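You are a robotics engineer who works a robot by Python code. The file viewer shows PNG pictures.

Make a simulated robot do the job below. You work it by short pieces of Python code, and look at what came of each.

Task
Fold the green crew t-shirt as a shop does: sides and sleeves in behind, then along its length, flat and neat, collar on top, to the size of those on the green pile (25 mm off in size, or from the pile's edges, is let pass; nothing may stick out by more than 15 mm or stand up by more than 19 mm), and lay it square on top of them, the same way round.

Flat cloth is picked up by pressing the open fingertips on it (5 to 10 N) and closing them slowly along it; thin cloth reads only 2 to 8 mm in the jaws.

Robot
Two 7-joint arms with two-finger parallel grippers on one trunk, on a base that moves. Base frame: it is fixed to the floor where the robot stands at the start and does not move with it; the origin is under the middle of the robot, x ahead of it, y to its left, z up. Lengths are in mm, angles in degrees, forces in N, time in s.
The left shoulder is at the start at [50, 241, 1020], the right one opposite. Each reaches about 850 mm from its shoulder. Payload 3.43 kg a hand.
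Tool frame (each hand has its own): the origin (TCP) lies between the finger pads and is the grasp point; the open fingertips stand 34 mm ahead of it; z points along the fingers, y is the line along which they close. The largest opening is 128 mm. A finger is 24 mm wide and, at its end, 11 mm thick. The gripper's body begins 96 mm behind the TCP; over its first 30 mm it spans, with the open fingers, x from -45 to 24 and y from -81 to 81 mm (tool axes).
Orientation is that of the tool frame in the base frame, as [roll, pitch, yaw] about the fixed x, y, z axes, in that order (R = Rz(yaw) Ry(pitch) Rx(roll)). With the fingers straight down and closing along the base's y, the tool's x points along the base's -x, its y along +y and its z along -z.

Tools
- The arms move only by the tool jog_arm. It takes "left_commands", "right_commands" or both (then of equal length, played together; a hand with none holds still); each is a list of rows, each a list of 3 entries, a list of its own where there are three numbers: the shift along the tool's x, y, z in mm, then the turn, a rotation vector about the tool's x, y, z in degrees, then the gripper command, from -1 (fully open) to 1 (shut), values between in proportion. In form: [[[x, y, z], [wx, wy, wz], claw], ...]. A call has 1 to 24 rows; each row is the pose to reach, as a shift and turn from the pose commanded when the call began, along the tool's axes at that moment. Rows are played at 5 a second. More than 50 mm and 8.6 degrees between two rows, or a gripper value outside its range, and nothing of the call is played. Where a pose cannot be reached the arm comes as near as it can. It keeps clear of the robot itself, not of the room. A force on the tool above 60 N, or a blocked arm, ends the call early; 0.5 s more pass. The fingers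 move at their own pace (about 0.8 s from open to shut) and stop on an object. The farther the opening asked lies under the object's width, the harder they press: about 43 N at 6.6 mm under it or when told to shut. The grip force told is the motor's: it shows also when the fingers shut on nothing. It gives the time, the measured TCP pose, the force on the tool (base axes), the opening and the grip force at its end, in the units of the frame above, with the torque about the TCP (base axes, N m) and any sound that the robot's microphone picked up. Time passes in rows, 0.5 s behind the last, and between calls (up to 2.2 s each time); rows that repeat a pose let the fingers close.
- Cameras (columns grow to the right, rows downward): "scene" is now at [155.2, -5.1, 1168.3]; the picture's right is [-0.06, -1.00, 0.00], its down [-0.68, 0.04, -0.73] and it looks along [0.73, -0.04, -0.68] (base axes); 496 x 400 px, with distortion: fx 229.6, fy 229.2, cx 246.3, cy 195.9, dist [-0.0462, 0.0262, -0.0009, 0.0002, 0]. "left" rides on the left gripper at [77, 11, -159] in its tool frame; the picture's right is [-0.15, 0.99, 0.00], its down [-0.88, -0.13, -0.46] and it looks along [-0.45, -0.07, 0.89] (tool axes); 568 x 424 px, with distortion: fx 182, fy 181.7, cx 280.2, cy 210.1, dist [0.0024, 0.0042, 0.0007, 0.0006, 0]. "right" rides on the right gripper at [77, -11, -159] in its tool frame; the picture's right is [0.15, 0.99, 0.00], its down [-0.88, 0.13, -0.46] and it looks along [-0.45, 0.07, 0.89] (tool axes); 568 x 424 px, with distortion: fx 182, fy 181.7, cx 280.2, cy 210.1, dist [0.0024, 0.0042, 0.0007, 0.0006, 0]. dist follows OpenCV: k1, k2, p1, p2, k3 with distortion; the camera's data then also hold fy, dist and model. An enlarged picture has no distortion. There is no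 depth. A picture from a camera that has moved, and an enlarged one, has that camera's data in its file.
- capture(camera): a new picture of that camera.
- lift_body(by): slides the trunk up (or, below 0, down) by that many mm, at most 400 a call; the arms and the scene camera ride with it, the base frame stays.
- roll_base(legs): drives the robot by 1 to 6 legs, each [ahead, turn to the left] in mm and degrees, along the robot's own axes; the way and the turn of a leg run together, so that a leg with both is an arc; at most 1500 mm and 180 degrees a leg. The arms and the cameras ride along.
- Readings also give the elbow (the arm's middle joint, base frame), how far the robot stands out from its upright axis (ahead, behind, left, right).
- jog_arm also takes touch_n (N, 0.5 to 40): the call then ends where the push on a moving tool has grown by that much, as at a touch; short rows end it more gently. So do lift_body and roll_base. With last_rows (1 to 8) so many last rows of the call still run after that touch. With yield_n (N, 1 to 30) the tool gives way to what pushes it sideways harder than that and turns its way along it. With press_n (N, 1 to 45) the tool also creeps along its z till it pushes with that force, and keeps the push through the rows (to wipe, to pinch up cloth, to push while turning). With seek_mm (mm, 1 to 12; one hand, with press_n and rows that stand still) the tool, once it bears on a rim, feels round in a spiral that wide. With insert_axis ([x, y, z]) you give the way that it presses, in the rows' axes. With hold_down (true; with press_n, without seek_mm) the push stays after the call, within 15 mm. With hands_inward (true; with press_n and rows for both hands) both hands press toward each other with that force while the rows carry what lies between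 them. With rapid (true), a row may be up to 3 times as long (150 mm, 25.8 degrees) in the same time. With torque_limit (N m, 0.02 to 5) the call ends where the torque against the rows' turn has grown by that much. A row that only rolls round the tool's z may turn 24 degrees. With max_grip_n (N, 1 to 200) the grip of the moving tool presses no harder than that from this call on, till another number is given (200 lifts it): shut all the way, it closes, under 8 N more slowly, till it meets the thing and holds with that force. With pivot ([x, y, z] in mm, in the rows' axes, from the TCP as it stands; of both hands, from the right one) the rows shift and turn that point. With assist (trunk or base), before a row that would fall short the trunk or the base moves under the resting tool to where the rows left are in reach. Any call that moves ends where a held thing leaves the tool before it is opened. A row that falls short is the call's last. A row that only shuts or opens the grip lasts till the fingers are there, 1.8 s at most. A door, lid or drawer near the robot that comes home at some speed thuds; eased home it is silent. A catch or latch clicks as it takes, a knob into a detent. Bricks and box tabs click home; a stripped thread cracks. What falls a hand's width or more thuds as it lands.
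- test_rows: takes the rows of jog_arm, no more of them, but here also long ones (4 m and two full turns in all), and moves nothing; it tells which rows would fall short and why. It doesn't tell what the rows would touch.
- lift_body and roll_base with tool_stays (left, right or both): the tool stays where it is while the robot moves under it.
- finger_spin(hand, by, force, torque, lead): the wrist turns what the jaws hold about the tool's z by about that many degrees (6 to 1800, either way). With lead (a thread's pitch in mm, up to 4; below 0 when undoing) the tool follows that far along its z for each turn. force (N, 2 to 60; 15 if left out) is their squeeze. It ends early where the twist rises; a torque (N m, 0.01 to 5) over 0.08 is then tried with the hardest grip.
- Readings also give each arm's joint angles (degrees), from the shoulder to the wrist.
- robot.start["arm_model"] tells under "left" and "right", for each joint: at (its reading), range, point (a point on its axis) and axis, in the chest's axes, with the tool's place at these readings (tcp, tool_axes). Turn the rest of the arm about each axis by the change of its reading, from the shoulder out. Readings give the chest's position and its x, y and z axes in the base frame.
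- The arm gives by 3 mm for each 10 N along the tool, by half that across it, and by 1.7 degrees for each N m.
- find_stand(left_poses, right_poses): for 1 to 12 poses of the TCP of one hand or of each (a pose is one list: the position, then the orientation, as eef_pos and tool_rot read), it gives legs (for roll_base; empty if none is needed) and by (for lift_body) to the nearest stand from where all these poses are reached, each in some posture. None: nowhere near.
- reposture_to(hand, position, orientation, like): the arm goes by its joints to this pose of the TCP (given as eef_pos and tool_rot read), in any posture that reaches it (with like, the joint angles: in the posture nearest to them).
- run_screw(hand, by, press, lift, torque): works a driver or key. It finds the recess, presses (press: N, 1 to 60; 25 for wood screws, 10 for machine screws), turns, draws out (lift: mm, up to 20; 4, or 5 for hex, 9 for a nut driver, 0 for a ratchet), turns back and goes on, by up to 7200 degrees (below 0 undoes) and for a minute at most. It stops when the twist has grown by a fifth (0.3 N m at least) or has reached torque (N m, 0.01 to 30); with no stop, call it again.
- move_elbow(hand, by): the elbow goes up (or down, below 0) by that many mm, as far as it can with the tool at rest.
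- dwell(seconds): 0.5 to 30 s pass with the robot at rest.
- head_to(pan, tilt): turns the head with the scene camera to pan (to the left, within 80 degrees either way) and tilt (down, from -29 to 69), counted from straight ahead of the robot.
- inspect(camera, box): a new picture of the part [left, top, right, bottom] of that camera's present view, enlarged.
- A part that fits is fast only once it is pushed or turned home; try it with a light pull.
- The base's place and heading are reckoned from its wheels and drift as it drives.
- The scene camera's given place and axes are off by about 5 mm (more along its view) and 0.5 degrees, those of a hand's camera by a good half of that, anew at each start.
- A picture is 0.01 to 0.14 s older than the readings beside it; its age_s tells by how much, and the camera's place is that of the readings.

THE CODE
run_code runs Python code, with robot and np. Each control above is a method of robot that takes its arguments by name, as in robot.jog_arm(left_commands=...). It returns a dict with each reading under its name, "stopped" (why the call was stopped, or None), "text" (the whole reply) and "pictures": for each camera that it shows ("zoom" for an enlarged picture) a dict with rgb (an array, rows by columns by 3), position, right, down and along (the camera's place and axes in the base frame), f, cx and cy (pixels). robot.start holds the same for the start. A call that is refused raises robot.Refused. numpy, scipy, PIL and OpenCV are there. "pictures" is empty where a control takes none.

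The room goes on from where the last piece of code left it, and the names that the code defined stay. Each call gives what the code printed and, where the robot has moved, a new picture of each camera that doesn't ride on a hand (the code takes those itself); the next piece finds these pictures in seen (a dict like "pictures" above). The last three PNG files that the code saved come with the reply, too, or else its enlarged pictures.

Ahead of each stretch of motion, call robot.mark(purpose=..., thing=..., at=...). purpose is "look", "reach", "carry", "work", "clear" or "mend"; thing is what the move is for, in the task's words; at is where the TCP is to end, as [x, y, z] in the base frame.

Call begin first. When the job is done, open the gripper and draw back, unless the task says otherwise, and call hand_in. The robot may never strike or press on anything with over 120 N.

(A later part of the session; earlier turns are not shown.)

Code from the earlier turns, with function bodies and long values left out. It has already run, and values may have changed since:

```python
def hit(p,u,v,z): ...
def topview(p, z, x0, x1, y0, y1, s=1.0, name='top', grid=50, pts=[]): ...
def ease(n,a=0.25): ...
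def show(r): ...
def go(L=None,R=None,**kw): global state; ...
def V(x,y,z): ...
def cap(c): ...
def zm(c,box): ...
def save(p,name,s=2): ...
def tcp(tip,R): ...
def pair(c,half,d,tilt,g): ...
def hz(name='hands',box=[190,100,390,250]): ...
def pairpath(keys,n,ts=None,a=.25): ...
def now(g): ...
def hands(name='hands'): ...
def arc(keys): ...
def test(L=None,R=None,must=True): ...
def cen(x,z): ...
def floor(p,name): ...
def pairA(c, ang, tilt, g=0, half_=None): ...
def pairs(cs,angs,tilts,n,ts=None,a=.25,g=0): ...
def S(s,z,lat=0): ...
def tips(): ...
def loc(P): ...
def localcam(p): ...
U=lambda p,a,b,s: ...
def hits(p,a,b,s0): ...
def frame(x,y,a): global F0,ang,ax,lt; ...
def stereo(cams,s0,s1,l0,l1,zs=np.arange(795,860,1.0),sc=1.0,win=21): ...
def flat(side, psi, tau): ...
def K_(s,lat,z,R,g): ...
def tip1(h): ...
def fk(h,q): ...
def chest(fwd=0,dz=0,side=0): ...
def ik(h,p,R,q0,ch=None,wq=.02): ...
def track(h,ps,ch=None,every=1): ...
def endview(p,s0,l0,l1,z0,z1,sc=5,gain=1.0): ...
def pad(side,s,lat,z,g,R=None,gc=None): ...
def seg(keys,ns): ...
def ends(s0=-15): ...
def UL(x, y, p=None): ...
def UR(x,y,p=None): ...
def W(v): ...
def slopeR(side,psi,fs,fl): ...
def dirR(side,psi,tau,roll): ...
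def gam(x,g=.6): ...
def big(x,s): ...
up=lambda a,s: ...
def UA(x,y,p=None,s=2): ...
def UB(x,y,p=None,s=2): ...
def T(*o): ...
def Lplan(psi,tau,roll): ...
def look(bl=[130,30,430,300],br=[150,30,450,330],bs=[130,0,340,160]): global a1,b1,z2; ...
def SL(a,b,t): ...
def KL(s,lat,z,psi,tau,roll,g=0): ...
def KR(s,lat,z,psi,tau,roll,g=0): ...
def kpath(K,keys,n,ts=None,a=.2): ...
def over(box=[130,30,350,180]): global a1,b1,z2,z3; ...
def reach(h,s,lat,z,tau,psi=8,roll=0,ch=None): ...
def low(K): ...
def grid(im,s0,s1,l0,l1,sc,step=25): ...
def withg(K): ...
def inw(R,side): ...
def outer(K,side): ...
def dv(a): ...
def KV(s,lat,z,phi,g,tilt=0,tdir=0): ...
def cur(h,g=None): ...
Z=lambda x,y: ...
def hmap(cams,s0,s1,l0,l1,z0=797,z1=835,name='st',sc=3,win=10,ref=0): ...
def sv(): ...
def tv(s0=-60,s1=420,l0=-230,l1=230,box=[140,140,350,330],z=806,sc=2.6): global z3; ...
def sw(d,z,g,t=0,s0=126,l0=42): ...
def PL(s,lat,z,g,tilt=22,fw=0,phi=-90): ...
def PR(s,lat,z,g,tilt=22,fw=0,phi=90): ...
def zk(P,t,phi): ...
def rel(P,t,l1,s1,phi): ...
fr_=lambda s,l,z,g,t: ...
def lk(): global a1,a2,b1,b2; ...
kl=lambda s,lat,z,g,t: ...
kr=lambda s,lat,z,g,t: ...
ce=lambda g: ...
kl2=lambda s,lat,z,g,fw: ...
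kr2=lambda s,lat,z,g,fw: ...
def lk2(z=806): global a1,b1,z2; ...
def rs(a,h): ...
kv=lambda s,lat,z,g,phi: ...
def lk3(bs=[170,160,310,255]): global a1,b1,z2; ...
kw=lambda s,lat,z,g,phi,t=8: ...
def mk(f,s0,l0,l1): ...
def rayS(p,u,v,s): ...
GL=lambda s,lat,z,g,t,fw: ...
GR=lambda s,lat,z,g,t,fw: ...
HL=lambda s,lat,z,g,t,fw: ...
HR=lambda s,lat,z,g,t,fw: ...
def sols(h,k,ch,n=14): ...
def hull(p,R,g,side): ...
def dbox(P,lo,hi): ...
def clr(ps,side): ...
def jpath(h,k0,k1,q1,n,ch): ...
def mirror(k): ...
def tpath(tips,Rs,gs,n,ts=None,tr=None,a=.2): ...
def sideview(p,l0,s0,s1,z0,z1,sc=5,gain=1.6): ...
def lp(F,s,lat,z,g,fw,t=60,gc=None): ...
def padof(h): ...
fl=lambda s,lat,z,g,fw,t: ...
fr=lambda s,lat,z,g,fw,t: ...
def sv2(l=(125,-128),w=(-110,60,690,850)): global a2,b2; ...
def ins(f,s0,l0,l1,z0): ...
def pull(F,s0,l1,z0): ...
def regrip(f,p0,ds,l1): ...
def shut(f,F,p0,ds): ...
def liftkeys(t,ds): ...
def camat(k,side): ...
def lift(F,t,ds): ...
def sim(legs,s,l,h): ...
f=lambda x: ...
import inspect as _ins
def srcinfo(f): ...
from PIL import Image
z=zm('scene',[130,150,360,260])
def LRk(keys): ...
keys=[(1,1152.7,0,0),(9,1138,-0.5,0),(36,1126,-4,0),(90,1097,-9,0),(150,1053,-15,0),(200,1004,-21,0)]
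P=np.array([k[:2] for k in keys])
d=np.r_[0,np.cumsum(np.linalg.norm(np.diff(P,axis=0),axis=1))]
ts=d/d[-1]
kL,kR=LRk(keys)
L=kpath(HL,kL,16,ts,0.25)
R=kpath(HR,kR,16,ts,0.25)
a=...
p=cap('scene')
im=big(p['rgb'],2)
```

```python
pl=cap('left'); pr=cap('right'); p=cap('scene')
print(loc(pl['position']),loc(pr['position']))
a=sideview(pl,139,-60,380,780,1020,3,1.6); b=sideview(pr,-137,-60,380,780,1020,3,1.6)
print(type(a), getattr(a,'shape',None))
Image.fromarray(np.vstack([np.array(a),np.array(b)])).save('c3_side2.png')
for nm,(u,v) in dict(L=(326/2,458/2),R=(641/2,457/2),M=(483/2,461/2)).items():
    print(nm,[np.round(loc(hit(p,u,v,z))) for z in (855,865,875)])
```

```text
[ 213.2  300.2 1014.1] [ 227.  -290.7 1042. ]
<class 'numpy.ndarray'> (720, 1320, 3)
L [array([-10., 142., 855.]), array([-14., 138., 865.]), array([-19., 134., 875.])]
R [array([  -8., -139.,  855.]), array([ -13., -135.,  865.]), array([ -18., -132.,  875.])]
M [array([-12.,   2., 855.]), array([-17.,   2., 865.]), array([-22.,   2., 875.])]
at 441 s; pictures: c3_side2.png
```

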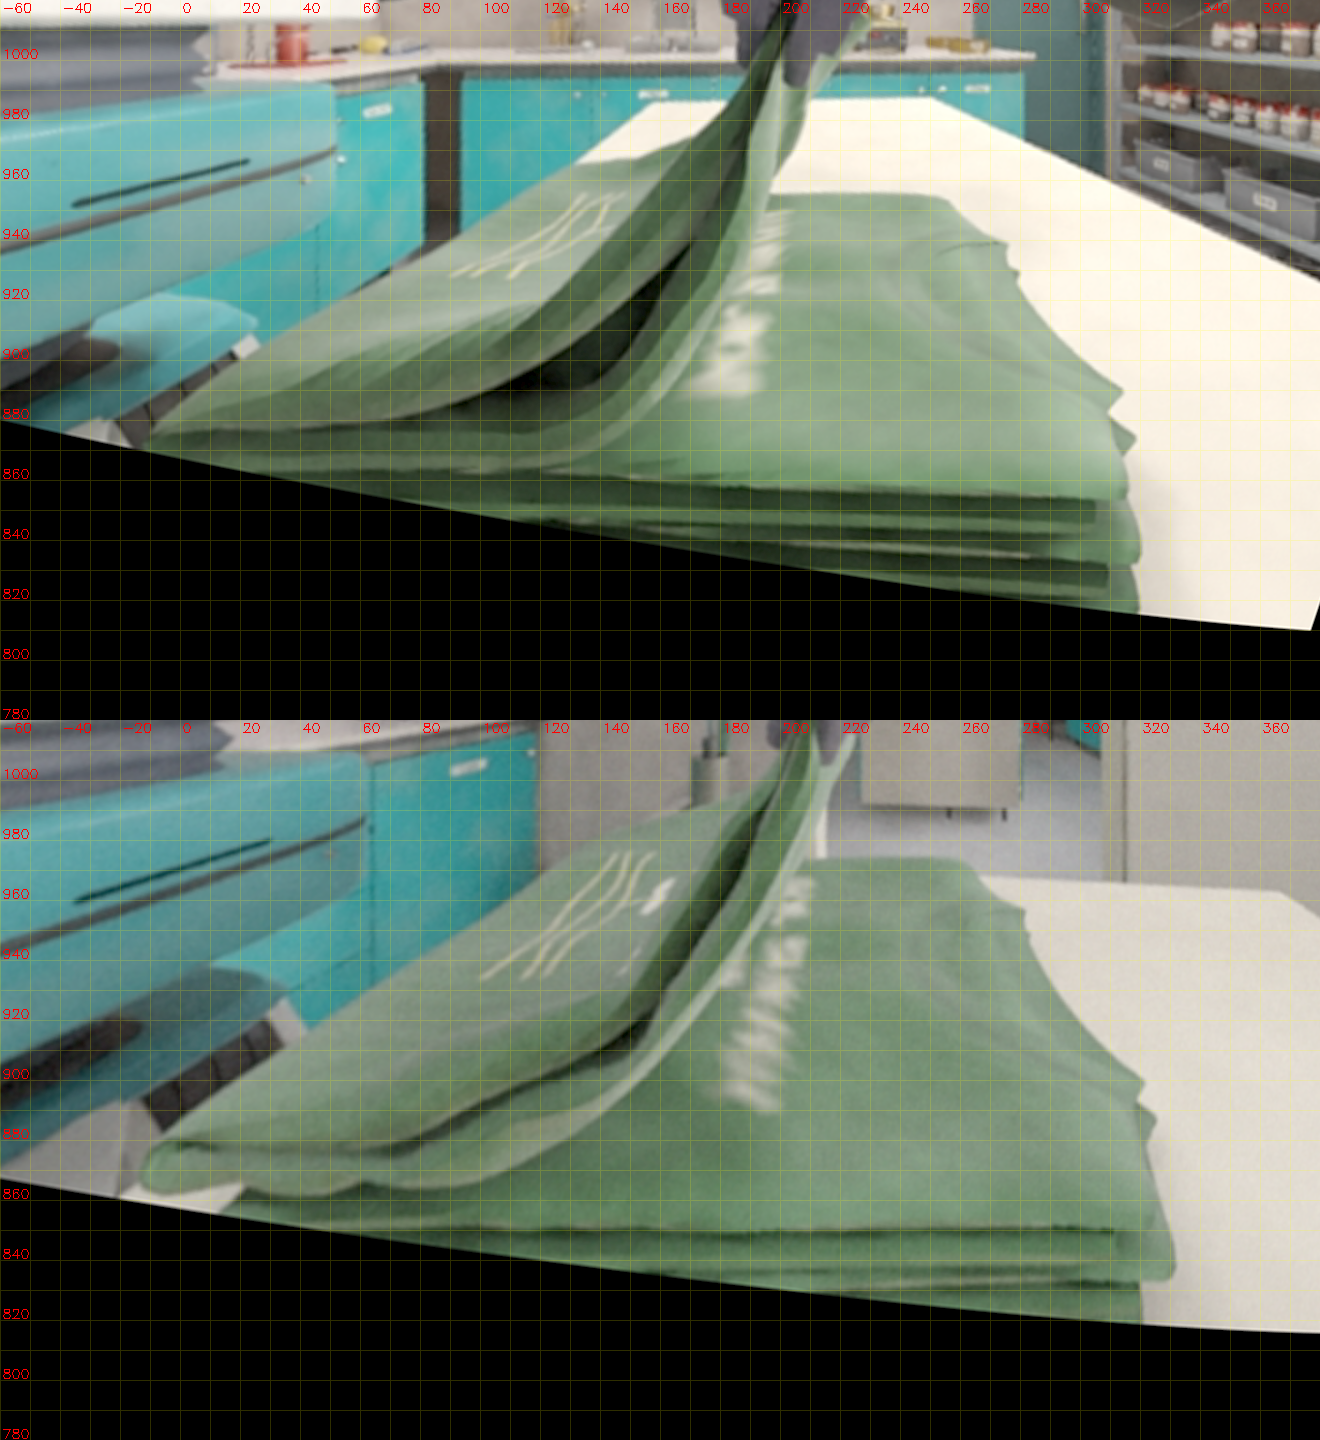

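```python
z=zm('scene',[150,30,330,150])
Image.fromarray(np.array(big(gam(z['rgb'],0.55),2))).save('c3_z2.png')
z2=zm('scene',[150,160,330,250])
Image.fromarray(np.array(big(gam(z2['rgb'],0.55),2))).save('c3_z3.png')
zz=z
def onplane(p,u,v,s0=200,z0=1004,fw=-21):
    c=loc(p['position']); q=loc(hit(p,u,v,900)); d=q-c
    t=np.array([np.sin(np.radians(-fw)),0,np.cos(np.radians(fw))]); n=np.array([t[2],0,-t[0]])
    k=((np.array([s0,0,z0])-c)@n)/(d@n); P=c+k*d
    return np.round([ (P-np.array([s0,0,z0]))@t, P[1]],1)
for nm,(u,v) in dict(Lt=(372,90),Rt=(572,100),Ls=(324,122),Rs=(641,105),neck=(470,198),Ltip=(377,176),Rtip=(582,165),backneck=(470,122)).items():
    print(nm,onplane(p,u/2,v/2))
```

```text
Lt [57.4 92.2]
Rt [ 51.1 -70.8]
Ls [ 34.8 135.8]
Rs [  48.2 -128.3]
neck [-26.   14.5]
Ltip [-7.4 96.8]
Rtip [  2.3 -84.5]
backneck [34.8 13.2]
at 441 s; pictures: c3_z2.png, c3_z3.png
```

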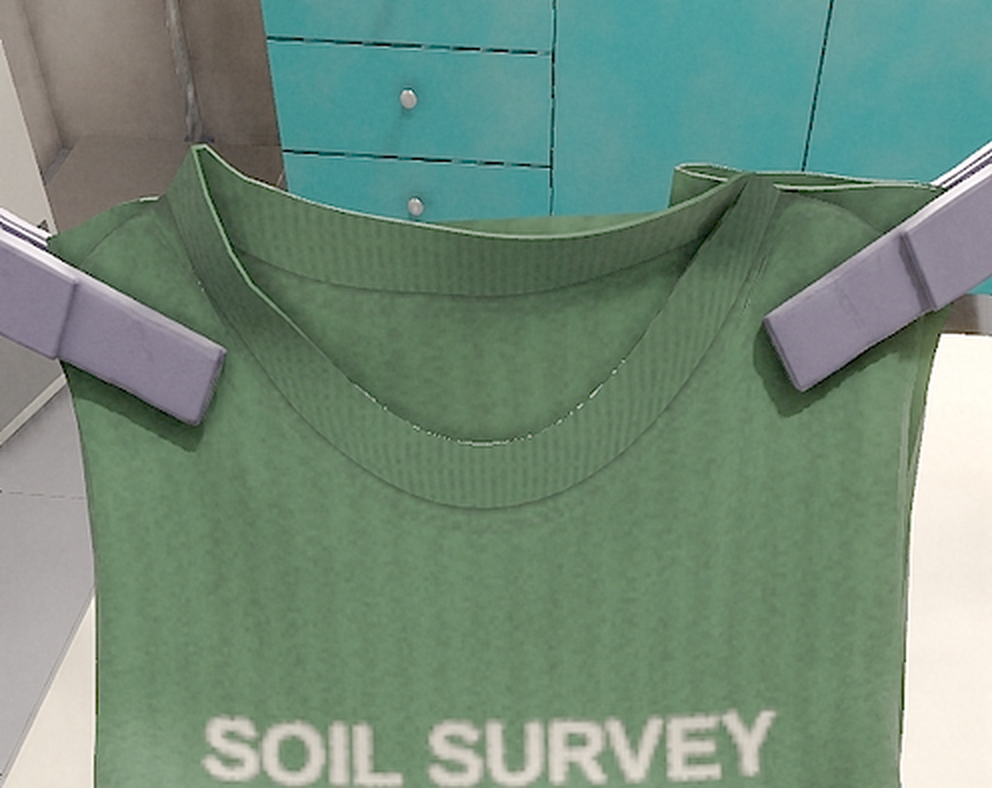

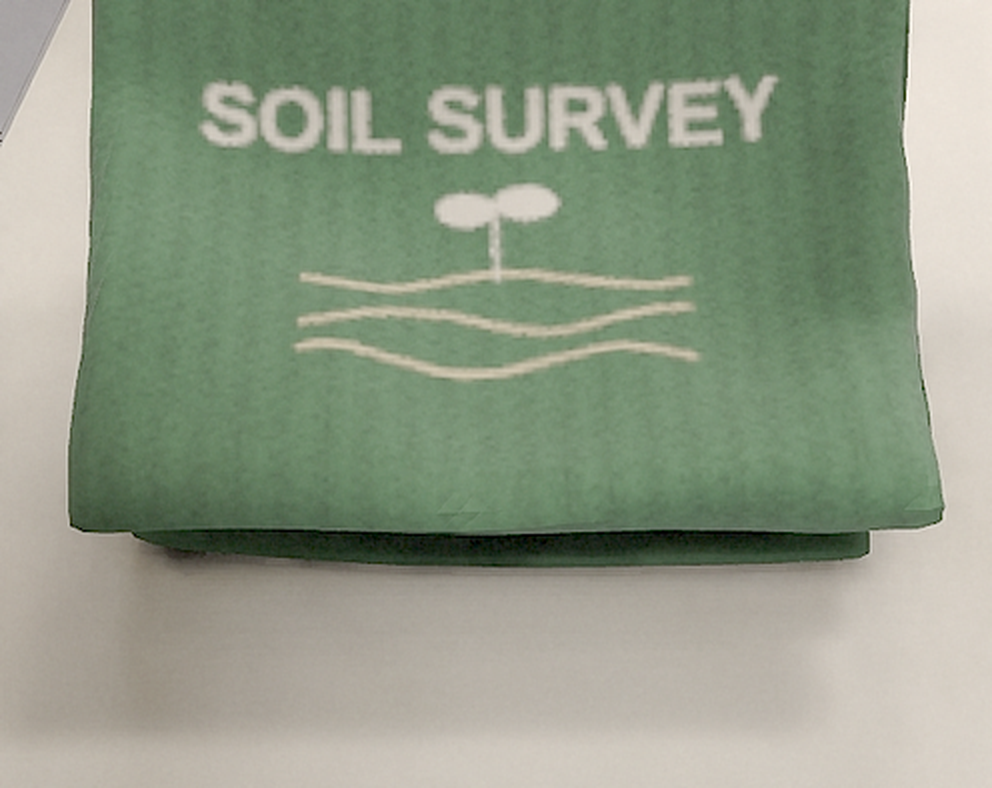

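```python
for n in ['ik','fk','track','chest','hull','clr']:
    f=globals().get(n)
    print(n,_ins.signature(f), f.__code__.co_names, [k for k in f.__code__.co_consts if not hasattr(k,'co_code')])
am=robot.start['arm_model']['left']
print(am)
```

```text
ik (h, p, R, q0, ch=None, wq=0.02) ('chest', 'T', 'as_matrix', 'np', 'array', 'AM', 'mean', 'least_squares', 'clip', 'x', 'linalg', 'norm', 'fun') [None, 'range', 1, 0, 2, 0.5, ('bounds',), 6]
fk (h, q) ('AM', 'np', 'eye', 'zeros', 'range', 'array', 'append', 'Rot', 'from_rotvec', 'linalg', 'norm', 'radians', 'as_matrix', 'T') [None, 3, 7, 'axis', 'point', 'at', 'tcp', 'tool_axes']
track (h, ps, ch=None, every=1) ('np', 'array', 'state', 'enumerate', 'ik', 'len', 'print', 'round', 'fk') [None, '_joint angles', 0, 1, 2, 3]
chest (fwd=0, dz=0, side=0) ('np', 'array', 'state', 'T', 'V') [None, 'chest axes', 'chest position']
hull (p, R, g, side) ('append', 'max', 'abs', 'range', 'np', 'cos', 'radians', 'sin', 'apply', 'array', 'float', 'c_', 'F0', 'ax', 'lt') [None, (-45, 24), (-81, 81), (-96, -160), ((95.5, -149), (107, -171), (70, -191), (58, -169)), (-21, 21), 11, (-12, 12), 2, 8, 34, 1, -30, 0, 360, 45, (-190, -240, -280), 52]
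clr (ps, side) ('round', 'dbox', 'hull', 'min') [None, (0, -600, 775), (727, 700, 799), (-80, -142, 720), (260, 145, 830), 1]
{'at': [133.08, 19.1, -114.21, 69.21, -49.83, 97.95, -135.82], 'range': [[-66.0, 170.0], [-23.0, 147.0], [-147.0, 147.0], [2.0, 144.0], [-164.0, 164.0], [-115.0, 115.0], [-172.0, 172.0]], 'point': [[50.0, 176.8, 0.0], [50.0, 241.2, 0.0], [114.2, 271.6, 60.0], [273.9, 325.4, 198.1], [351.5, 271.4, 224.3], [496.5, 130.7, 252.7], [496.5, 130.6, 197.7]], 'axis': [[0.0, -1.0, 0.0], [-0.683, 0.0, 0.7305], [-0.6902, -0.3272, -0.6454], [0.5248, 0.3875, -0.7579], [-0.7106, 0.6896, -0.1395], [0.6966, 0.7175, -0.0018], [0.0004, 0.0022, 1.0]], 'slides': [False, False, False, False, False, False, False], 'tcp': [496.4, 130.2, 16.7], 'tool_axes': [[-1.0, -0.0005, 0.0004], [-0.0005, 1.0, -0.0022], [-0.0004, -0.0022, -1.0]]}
at 441 s; pictures: none, as the robot has not moved
```

```python
kL=[(197.5,94.3,999.8,0,63,-21),(213,93.5,995,0,62,-24),(241,93,957,0,61,-27),(256,92.7,920,0,60.5,-22),(261,92.5,890,0,60.5,-19)]
kR=[(201.9,-86.1,1008.2,0,57,-21),(213,-86.6,999,0,58,-24),(241,-87.2,959,0,59,-27),(256,-87.4,921,0,59.5,-22),(262,-87.5,891,0,59.5,-19)]
P=np.array([(k[0],k[2]) for k in kL]); d=np.r_[0,np.cumsum(np.linalg.norm(np.diff(P,axis=0),axis=1))]
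ts=d/d[-1]
L=kpath(HL,kL,12,ts,0.25); R=kpath(HR,kR,12,ts,0.25)
def lowest(ps,side):
    H=hull(*ps,side)
    return H
for side,ps in (('left',L[-1]),('right',R[-1])):
    try:
        H=hull(ps[0],ps[1],8,side); H=np.array(H)
        i=np.argsort(H[:,2])[:8]; print(side,np.round(H[i]))
    except Exception as e: print(e)
test(L,R)
```

```text
unsupported operand type(s) for +: 'int' and 'str'
unsupported operand type(s) for +: 'int' and 'str'
every row is in reach
at 441 s; pictures: scene
```

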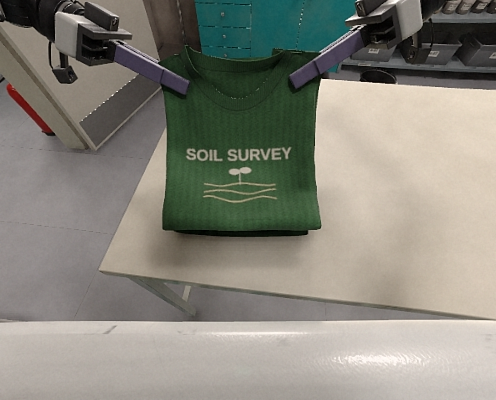

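```python
robot.mark(purpose='carry',thing='green crew t-shirt, folded, onto the green pile',at=[float(x) for x in L[-1][0]])
r=go(L,R)
p=cap('scene'); pl=cap('left'); pr=cap('right')
print(tip1('left'),tip1('right'))
z=zm('scene',[140,70,350,250])
Image.fromarray(np.array(big(gam(z['rgb'],0.6),2))).save('c3_z4.png')
a=sideview(pl,139,-60,380,800,980,3,1.5); b=sideview(pr,-137,-60,380,800,980,3,1.5)
Image.fromarray(np.vstack([np.array(a),np.array(b)])).save('c3_side3.png')
tv=grid(topview(localcam(z),868,-60,400,-200,200,2,None,0),-60,400,-200,200,2)
Image.fromarray(np.array(tv)).save('c3_top3.png')
```

```text
t 444.3 stopped None
left [1590.2, -23.3, 906.1] [-144.5, 55.4, 39.5] F [-1.3, 1.7, 3.0] open 7.8 16.7 q [90.5, 23.4, -117.7, 33.5, -3.9, 86.4, 97.5] elb [1770.0, 263.0, 1082.0]
right [1353.9, -62.5, 907.8] [146.1, 54.1, 160.4] F [-1.7, 0.9, 1.7] open 7.3 19.2 q [90.7, 22.2, -115.7, 33.4, -7.0, 85.8, 99.3] elb [1089.0, 152.0, 1083.0]
{"left joints allow a turn about the tool's z of": [280.0, -80.0], "right joints allow a turn about the tool's z of": [80.0, -280.0], 'trunk travel left (down, up)': [-261.0, 140.0], 'robot x, y, heading': [1370.4, 547.6, -81.1], 'stands out': [690.0, 280.0, 410.0, 410.0], 'chest position': [1372.3, 545.9, 1088.7], 'head pan, tilt': [-0.1, 54.9], 'stops so far': 1}
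[260.8  92.7 890.4] [261.9 -88.  891.3]
at 445 s; pictures: scene, c3_z4.png, c3_side3.png, c3_top3.png
```

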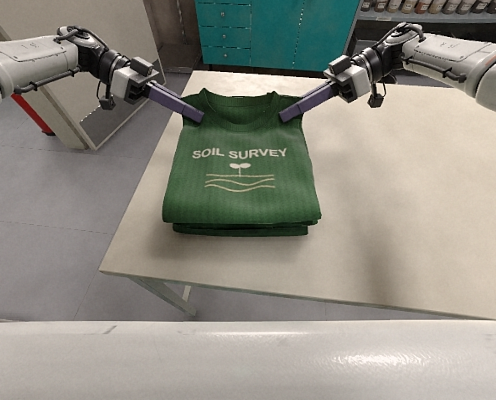

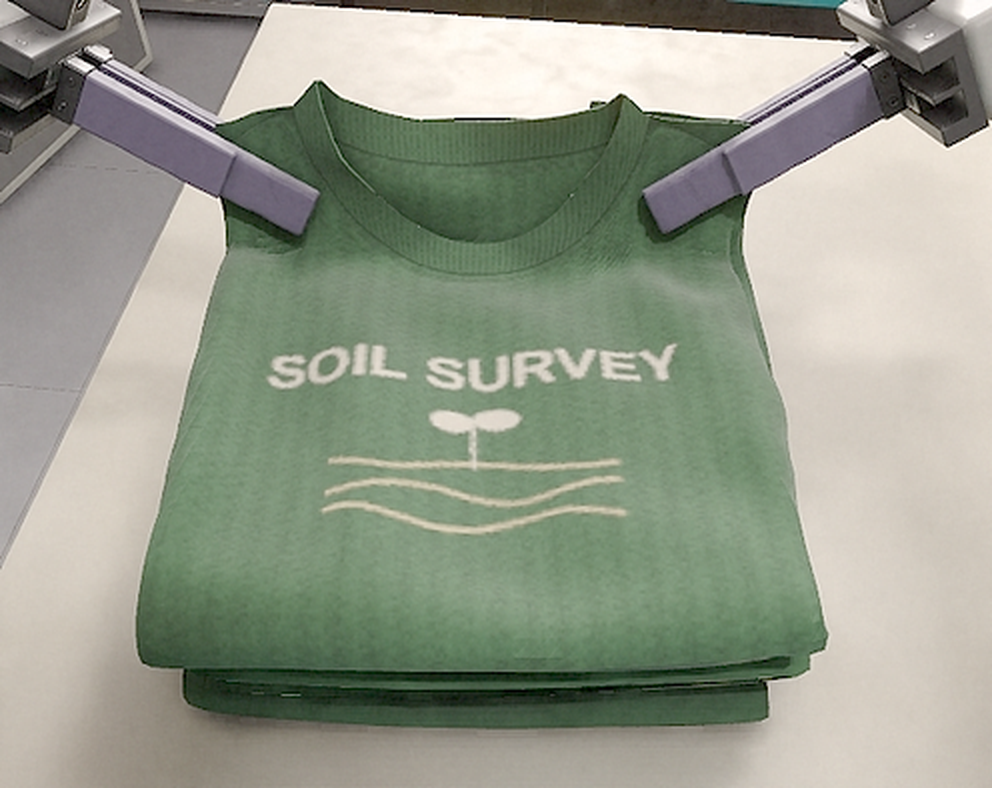

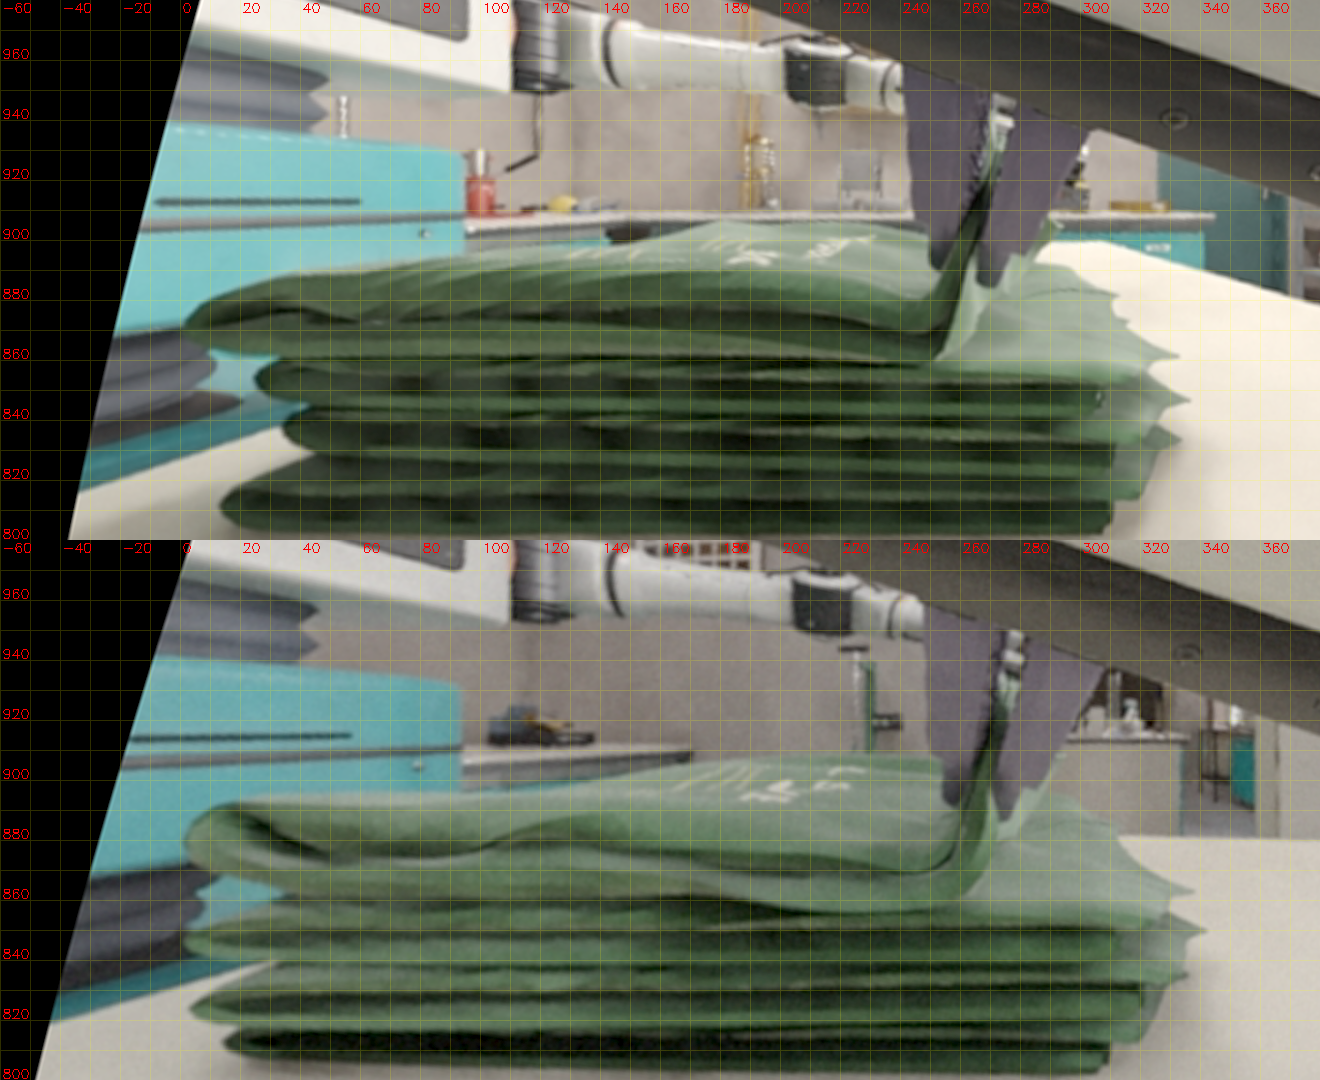

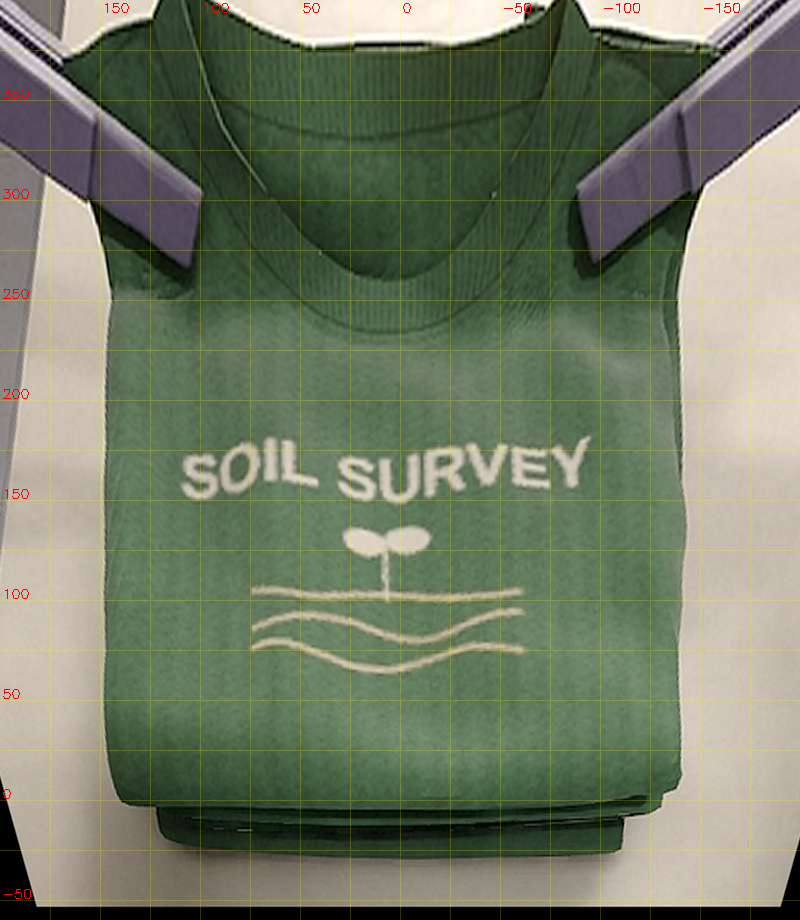

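```python
K=[(262,90,890.5,20,60,-19),(265,90,890.5,28,60,-18),(271,90.5,891,38,60,-15),(279,91.5,892,50,60,-11),(287,94,892,62,60,-7),(294,99,892,72,60,-3),
   (300,108,892,78,60,0),(304,121,893,80,60,2),(306,137,895,80,60,3.5),(306,152,898,80,60,4.5),(305,163,901,80,60,5),(304,168,903,80,60,5)]
L=[HL(s,l+2.5,z,g,t,fw) for s,l,z,g,t,fw in K]; R=[HR(s+0.5,-l+2.3,z+0.5,g,t,fw) for s,l,z,g,t,fw in K]
test(L,R)
robot.mark(purpose='clear',thing='green crew t-shirt on the green pile',at=[float(x) for x in L[-1][0]])
r=go(L,R)
p=cap('scene'); pl=cap('left'); pr=cap('right')
print(tip1('left'),tip1('right'),loc(pl['position']),loc(pr['position']))
z=zm('scene',[140,70,350,250])
Image.fromarray(np.array(big(gam(z['rgb'],0.6),2))).save('c3_z5.png')
a=sideview(pl,139,-60,380,800,960,3,1.5); b=sideview(pr,-137,-60,380,800,960,3,1.5)
Image.fromarray(np.vstack([np.array(a),np.array(b)])).save('c3_side4.png')
tv=grid(topview(localcam(z),872,-60,400,-200,200,2,None,0),-60,400,-200,200,2)
Image.fromarray(np.array(tv)).save('c3_top4.png')
```

```text
every row is in reach
t 449.1 stopped None
left [1672.0, -47.2, 920.3] [170.0, 59.4, 0.4] F [-1.8, 2.4, 0.5] open 78.4 0.1 q [92.1, 29.9, -117.0, 31.4, -6.0, 83.0, 74.8] elb [1800.0, 282.0, 1091.0]
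right [1282.4, -110.0, 919.8] [-170.1, 59.9, -162.5] F [-1.2, 0.3, 0.2] open 81.3 0.0 q [91.2, 30.3, -113.0, 33.1, -9.1, 81.4, 76.3] elb [1047.0, 163.0, 1088.0]
{"left joints allow a turn about the tool's z of": [250.0, -100.0], "right joints allow a turn about the tool's z of": [100.0, -250.0], 'trunk travel left (down, up)': [-261.0, 140.0], 'robot x, y, heading': [1370.4, 547.6, -81.1], 'stands out': [700.0, 280.0, 460.0, 450.0], 'chest position': [1372.4, 545.8, 1090.0], 'head pan, tilt': [-0.1, 54.9], 'stops so far': 1}
[304.3 170.  903.3] [ 304.7 -165.7  903. ] [311.8 374.3 935.4] [ 312.2 -372.4  932.1]
Traceback (most recent call last):
  File "code184", line 12, in <module>
    a=sideview(pl,139,-60,380,800,960,3,1.5); b=sideview(pr,-137,-60,380,800,960,3,1.5)
  File "code158", line 7, in sideview
    uv=proj(p,np.stack([Ss,np.full_like(Ss,l0),Zs],-1).reshape(-1,3)).reshape(H,W_,2).astype(np.float32)
       ~~~~^^^^^^^^^^^^^^^^^^^^^^^^^^^^^^^^^^^^^^^^^^^^^^^^^^^^^^^^^^
  File "code3", line 15, in proj
    return cv2.projectPoints(c,np.zeros(3),np.zeros(3),K(p),d)[0][:,0]
                                                       ~^^^
TypeError: 'list' object is not callable
at 449 s; pictures: scene, c3_z5.png
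```

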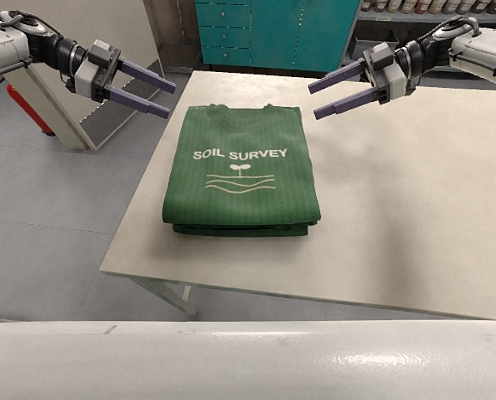

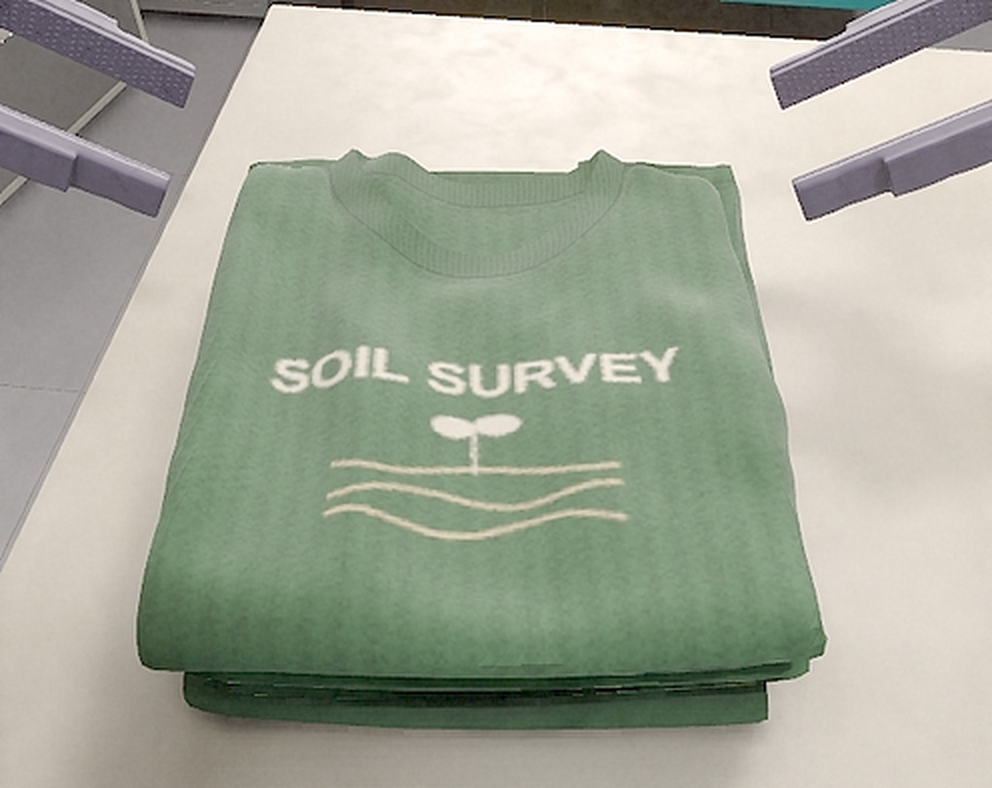

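```python
def K(p):
    return np.array([[p['f'],0,p['cx']],[0,p.get('fy',p['f']) or p['f'],p['cy']],[0,0,1.]])
a=sideview(pl,139,-60,380,800,960,3,1.5); b=sideview(pr,-137,-60,380,800,960,3,1.5)
Image.fromarray(np.vstack([np.array(a),np.array(b)])).save('c3_side4.png')
tv=grid(topview(localcam(z),872,-60,400,-200,200,2,None,0),-60,400,-200,200,2)
Image.fromarray(np.array(tv)).save('c3_top4.png')
hands('c3_hands4')
```

```text
at 449 s; pictures: c3_side4.png, c3_top4.png, c3_hands4.png
```

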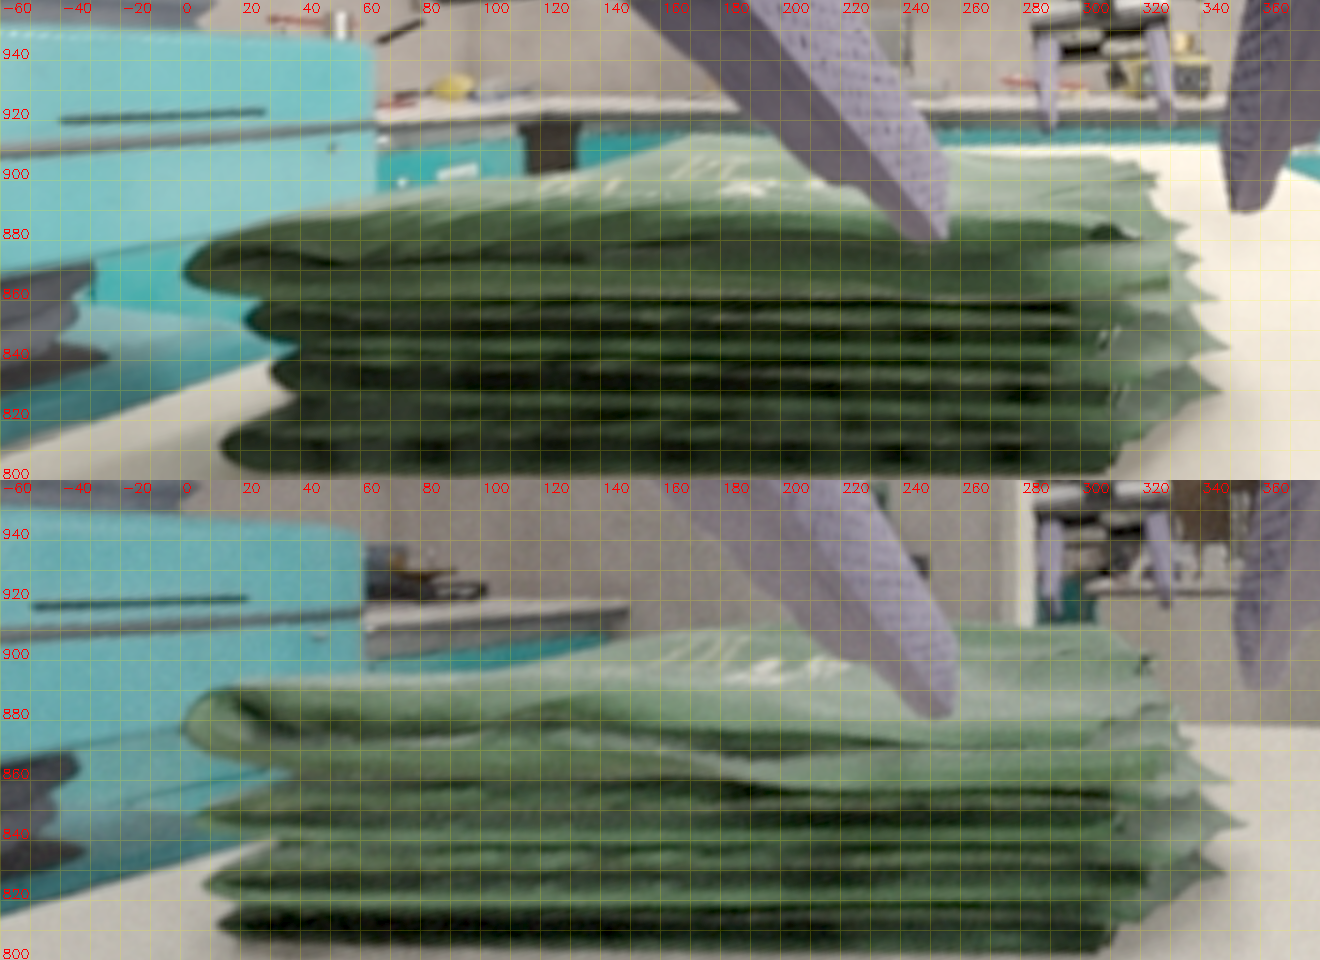

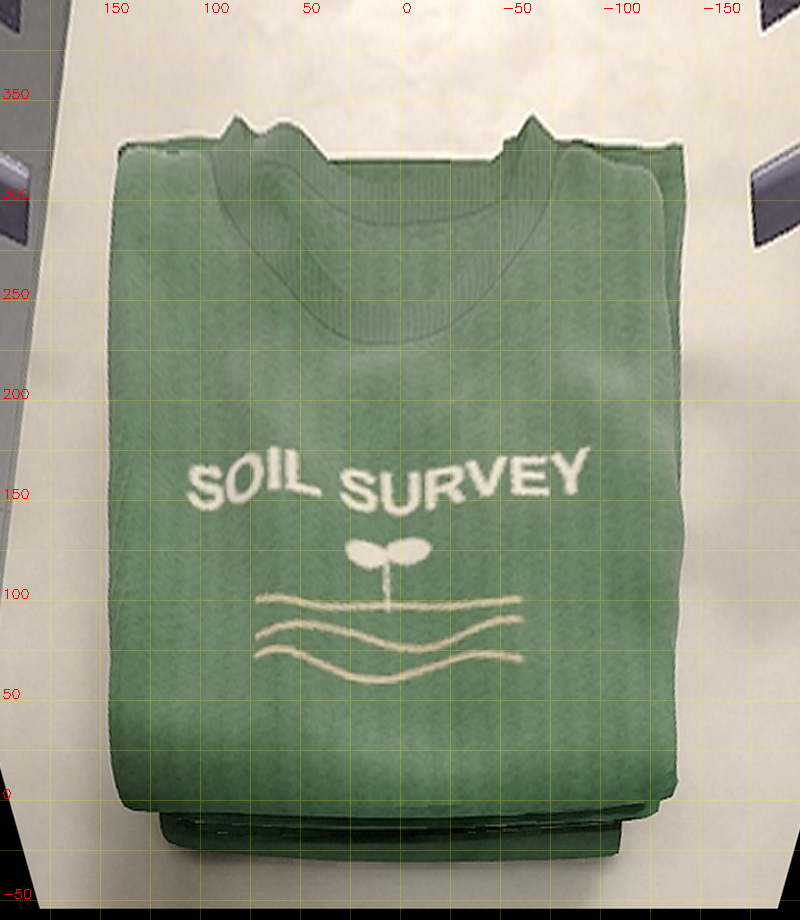

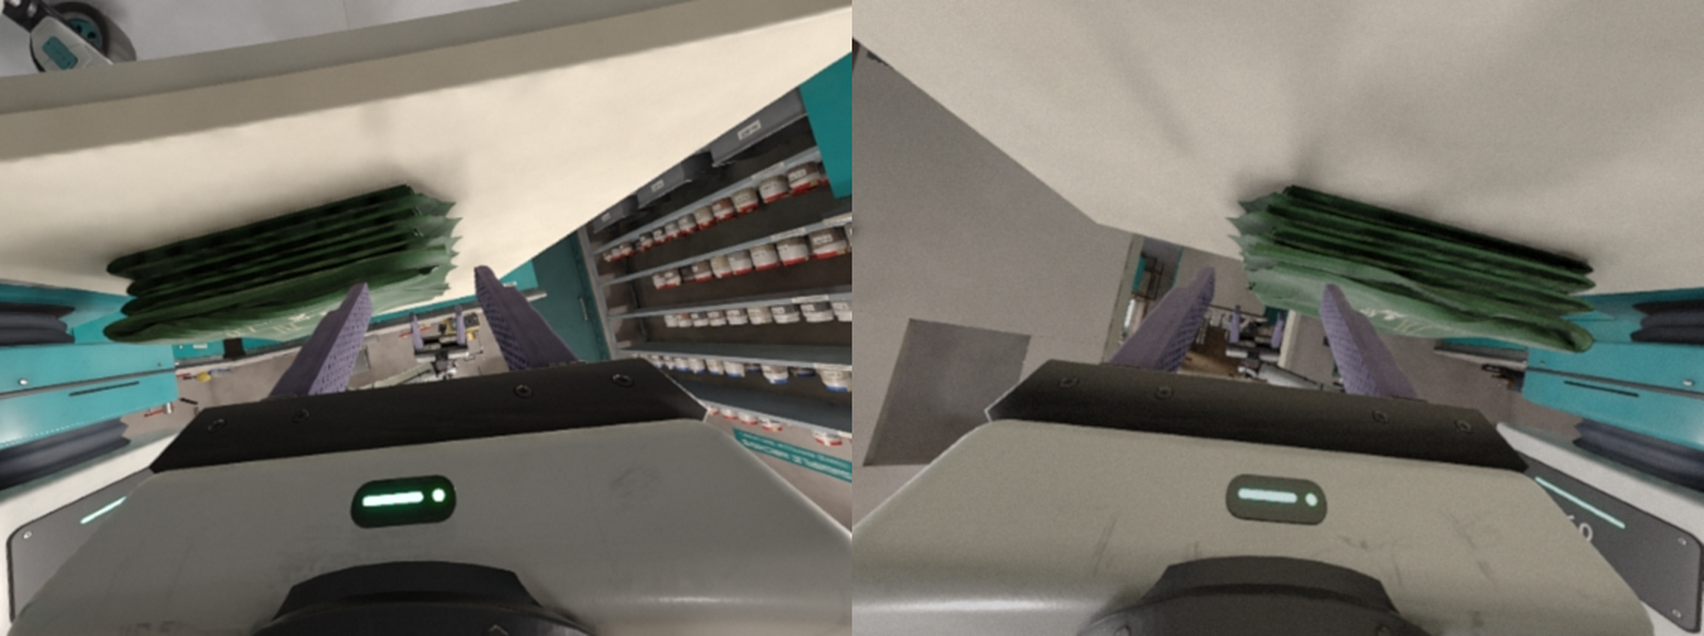

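```python
zl=zm('left',[60,110,320,250]); zr=zm('right',[245,110,505,250])
def flip(x): return np.ascontiguousarray(x[::-1,::-1])
a=sideview(zl,139,-20,370,835,930,4,1.4); b=sideview(zr,-137,-20,370,835,930,4,1.4)
Image.fromarray(np.vstack([np.array(a),np.array(b)])).save('c3_side5.png')
a=sideview(zl,0,-200,400,800,920,2.6,1.4); b=sideview(zr,0,-200,400,800,920,2.6,1.4)
Image.fromarray(np.vstack([np.array(a),np.array(b)])).save('c3_side6.png')
zs=zm('scene',[175,90,315,170])
Image.fromarray(np.array(big(gam(zs['rgb'],0.7),3))).save('c3_z6.png')
```

```text
at 449 s; pictures: c3_side5.png, c3_side6.png, c3_z6.png
```

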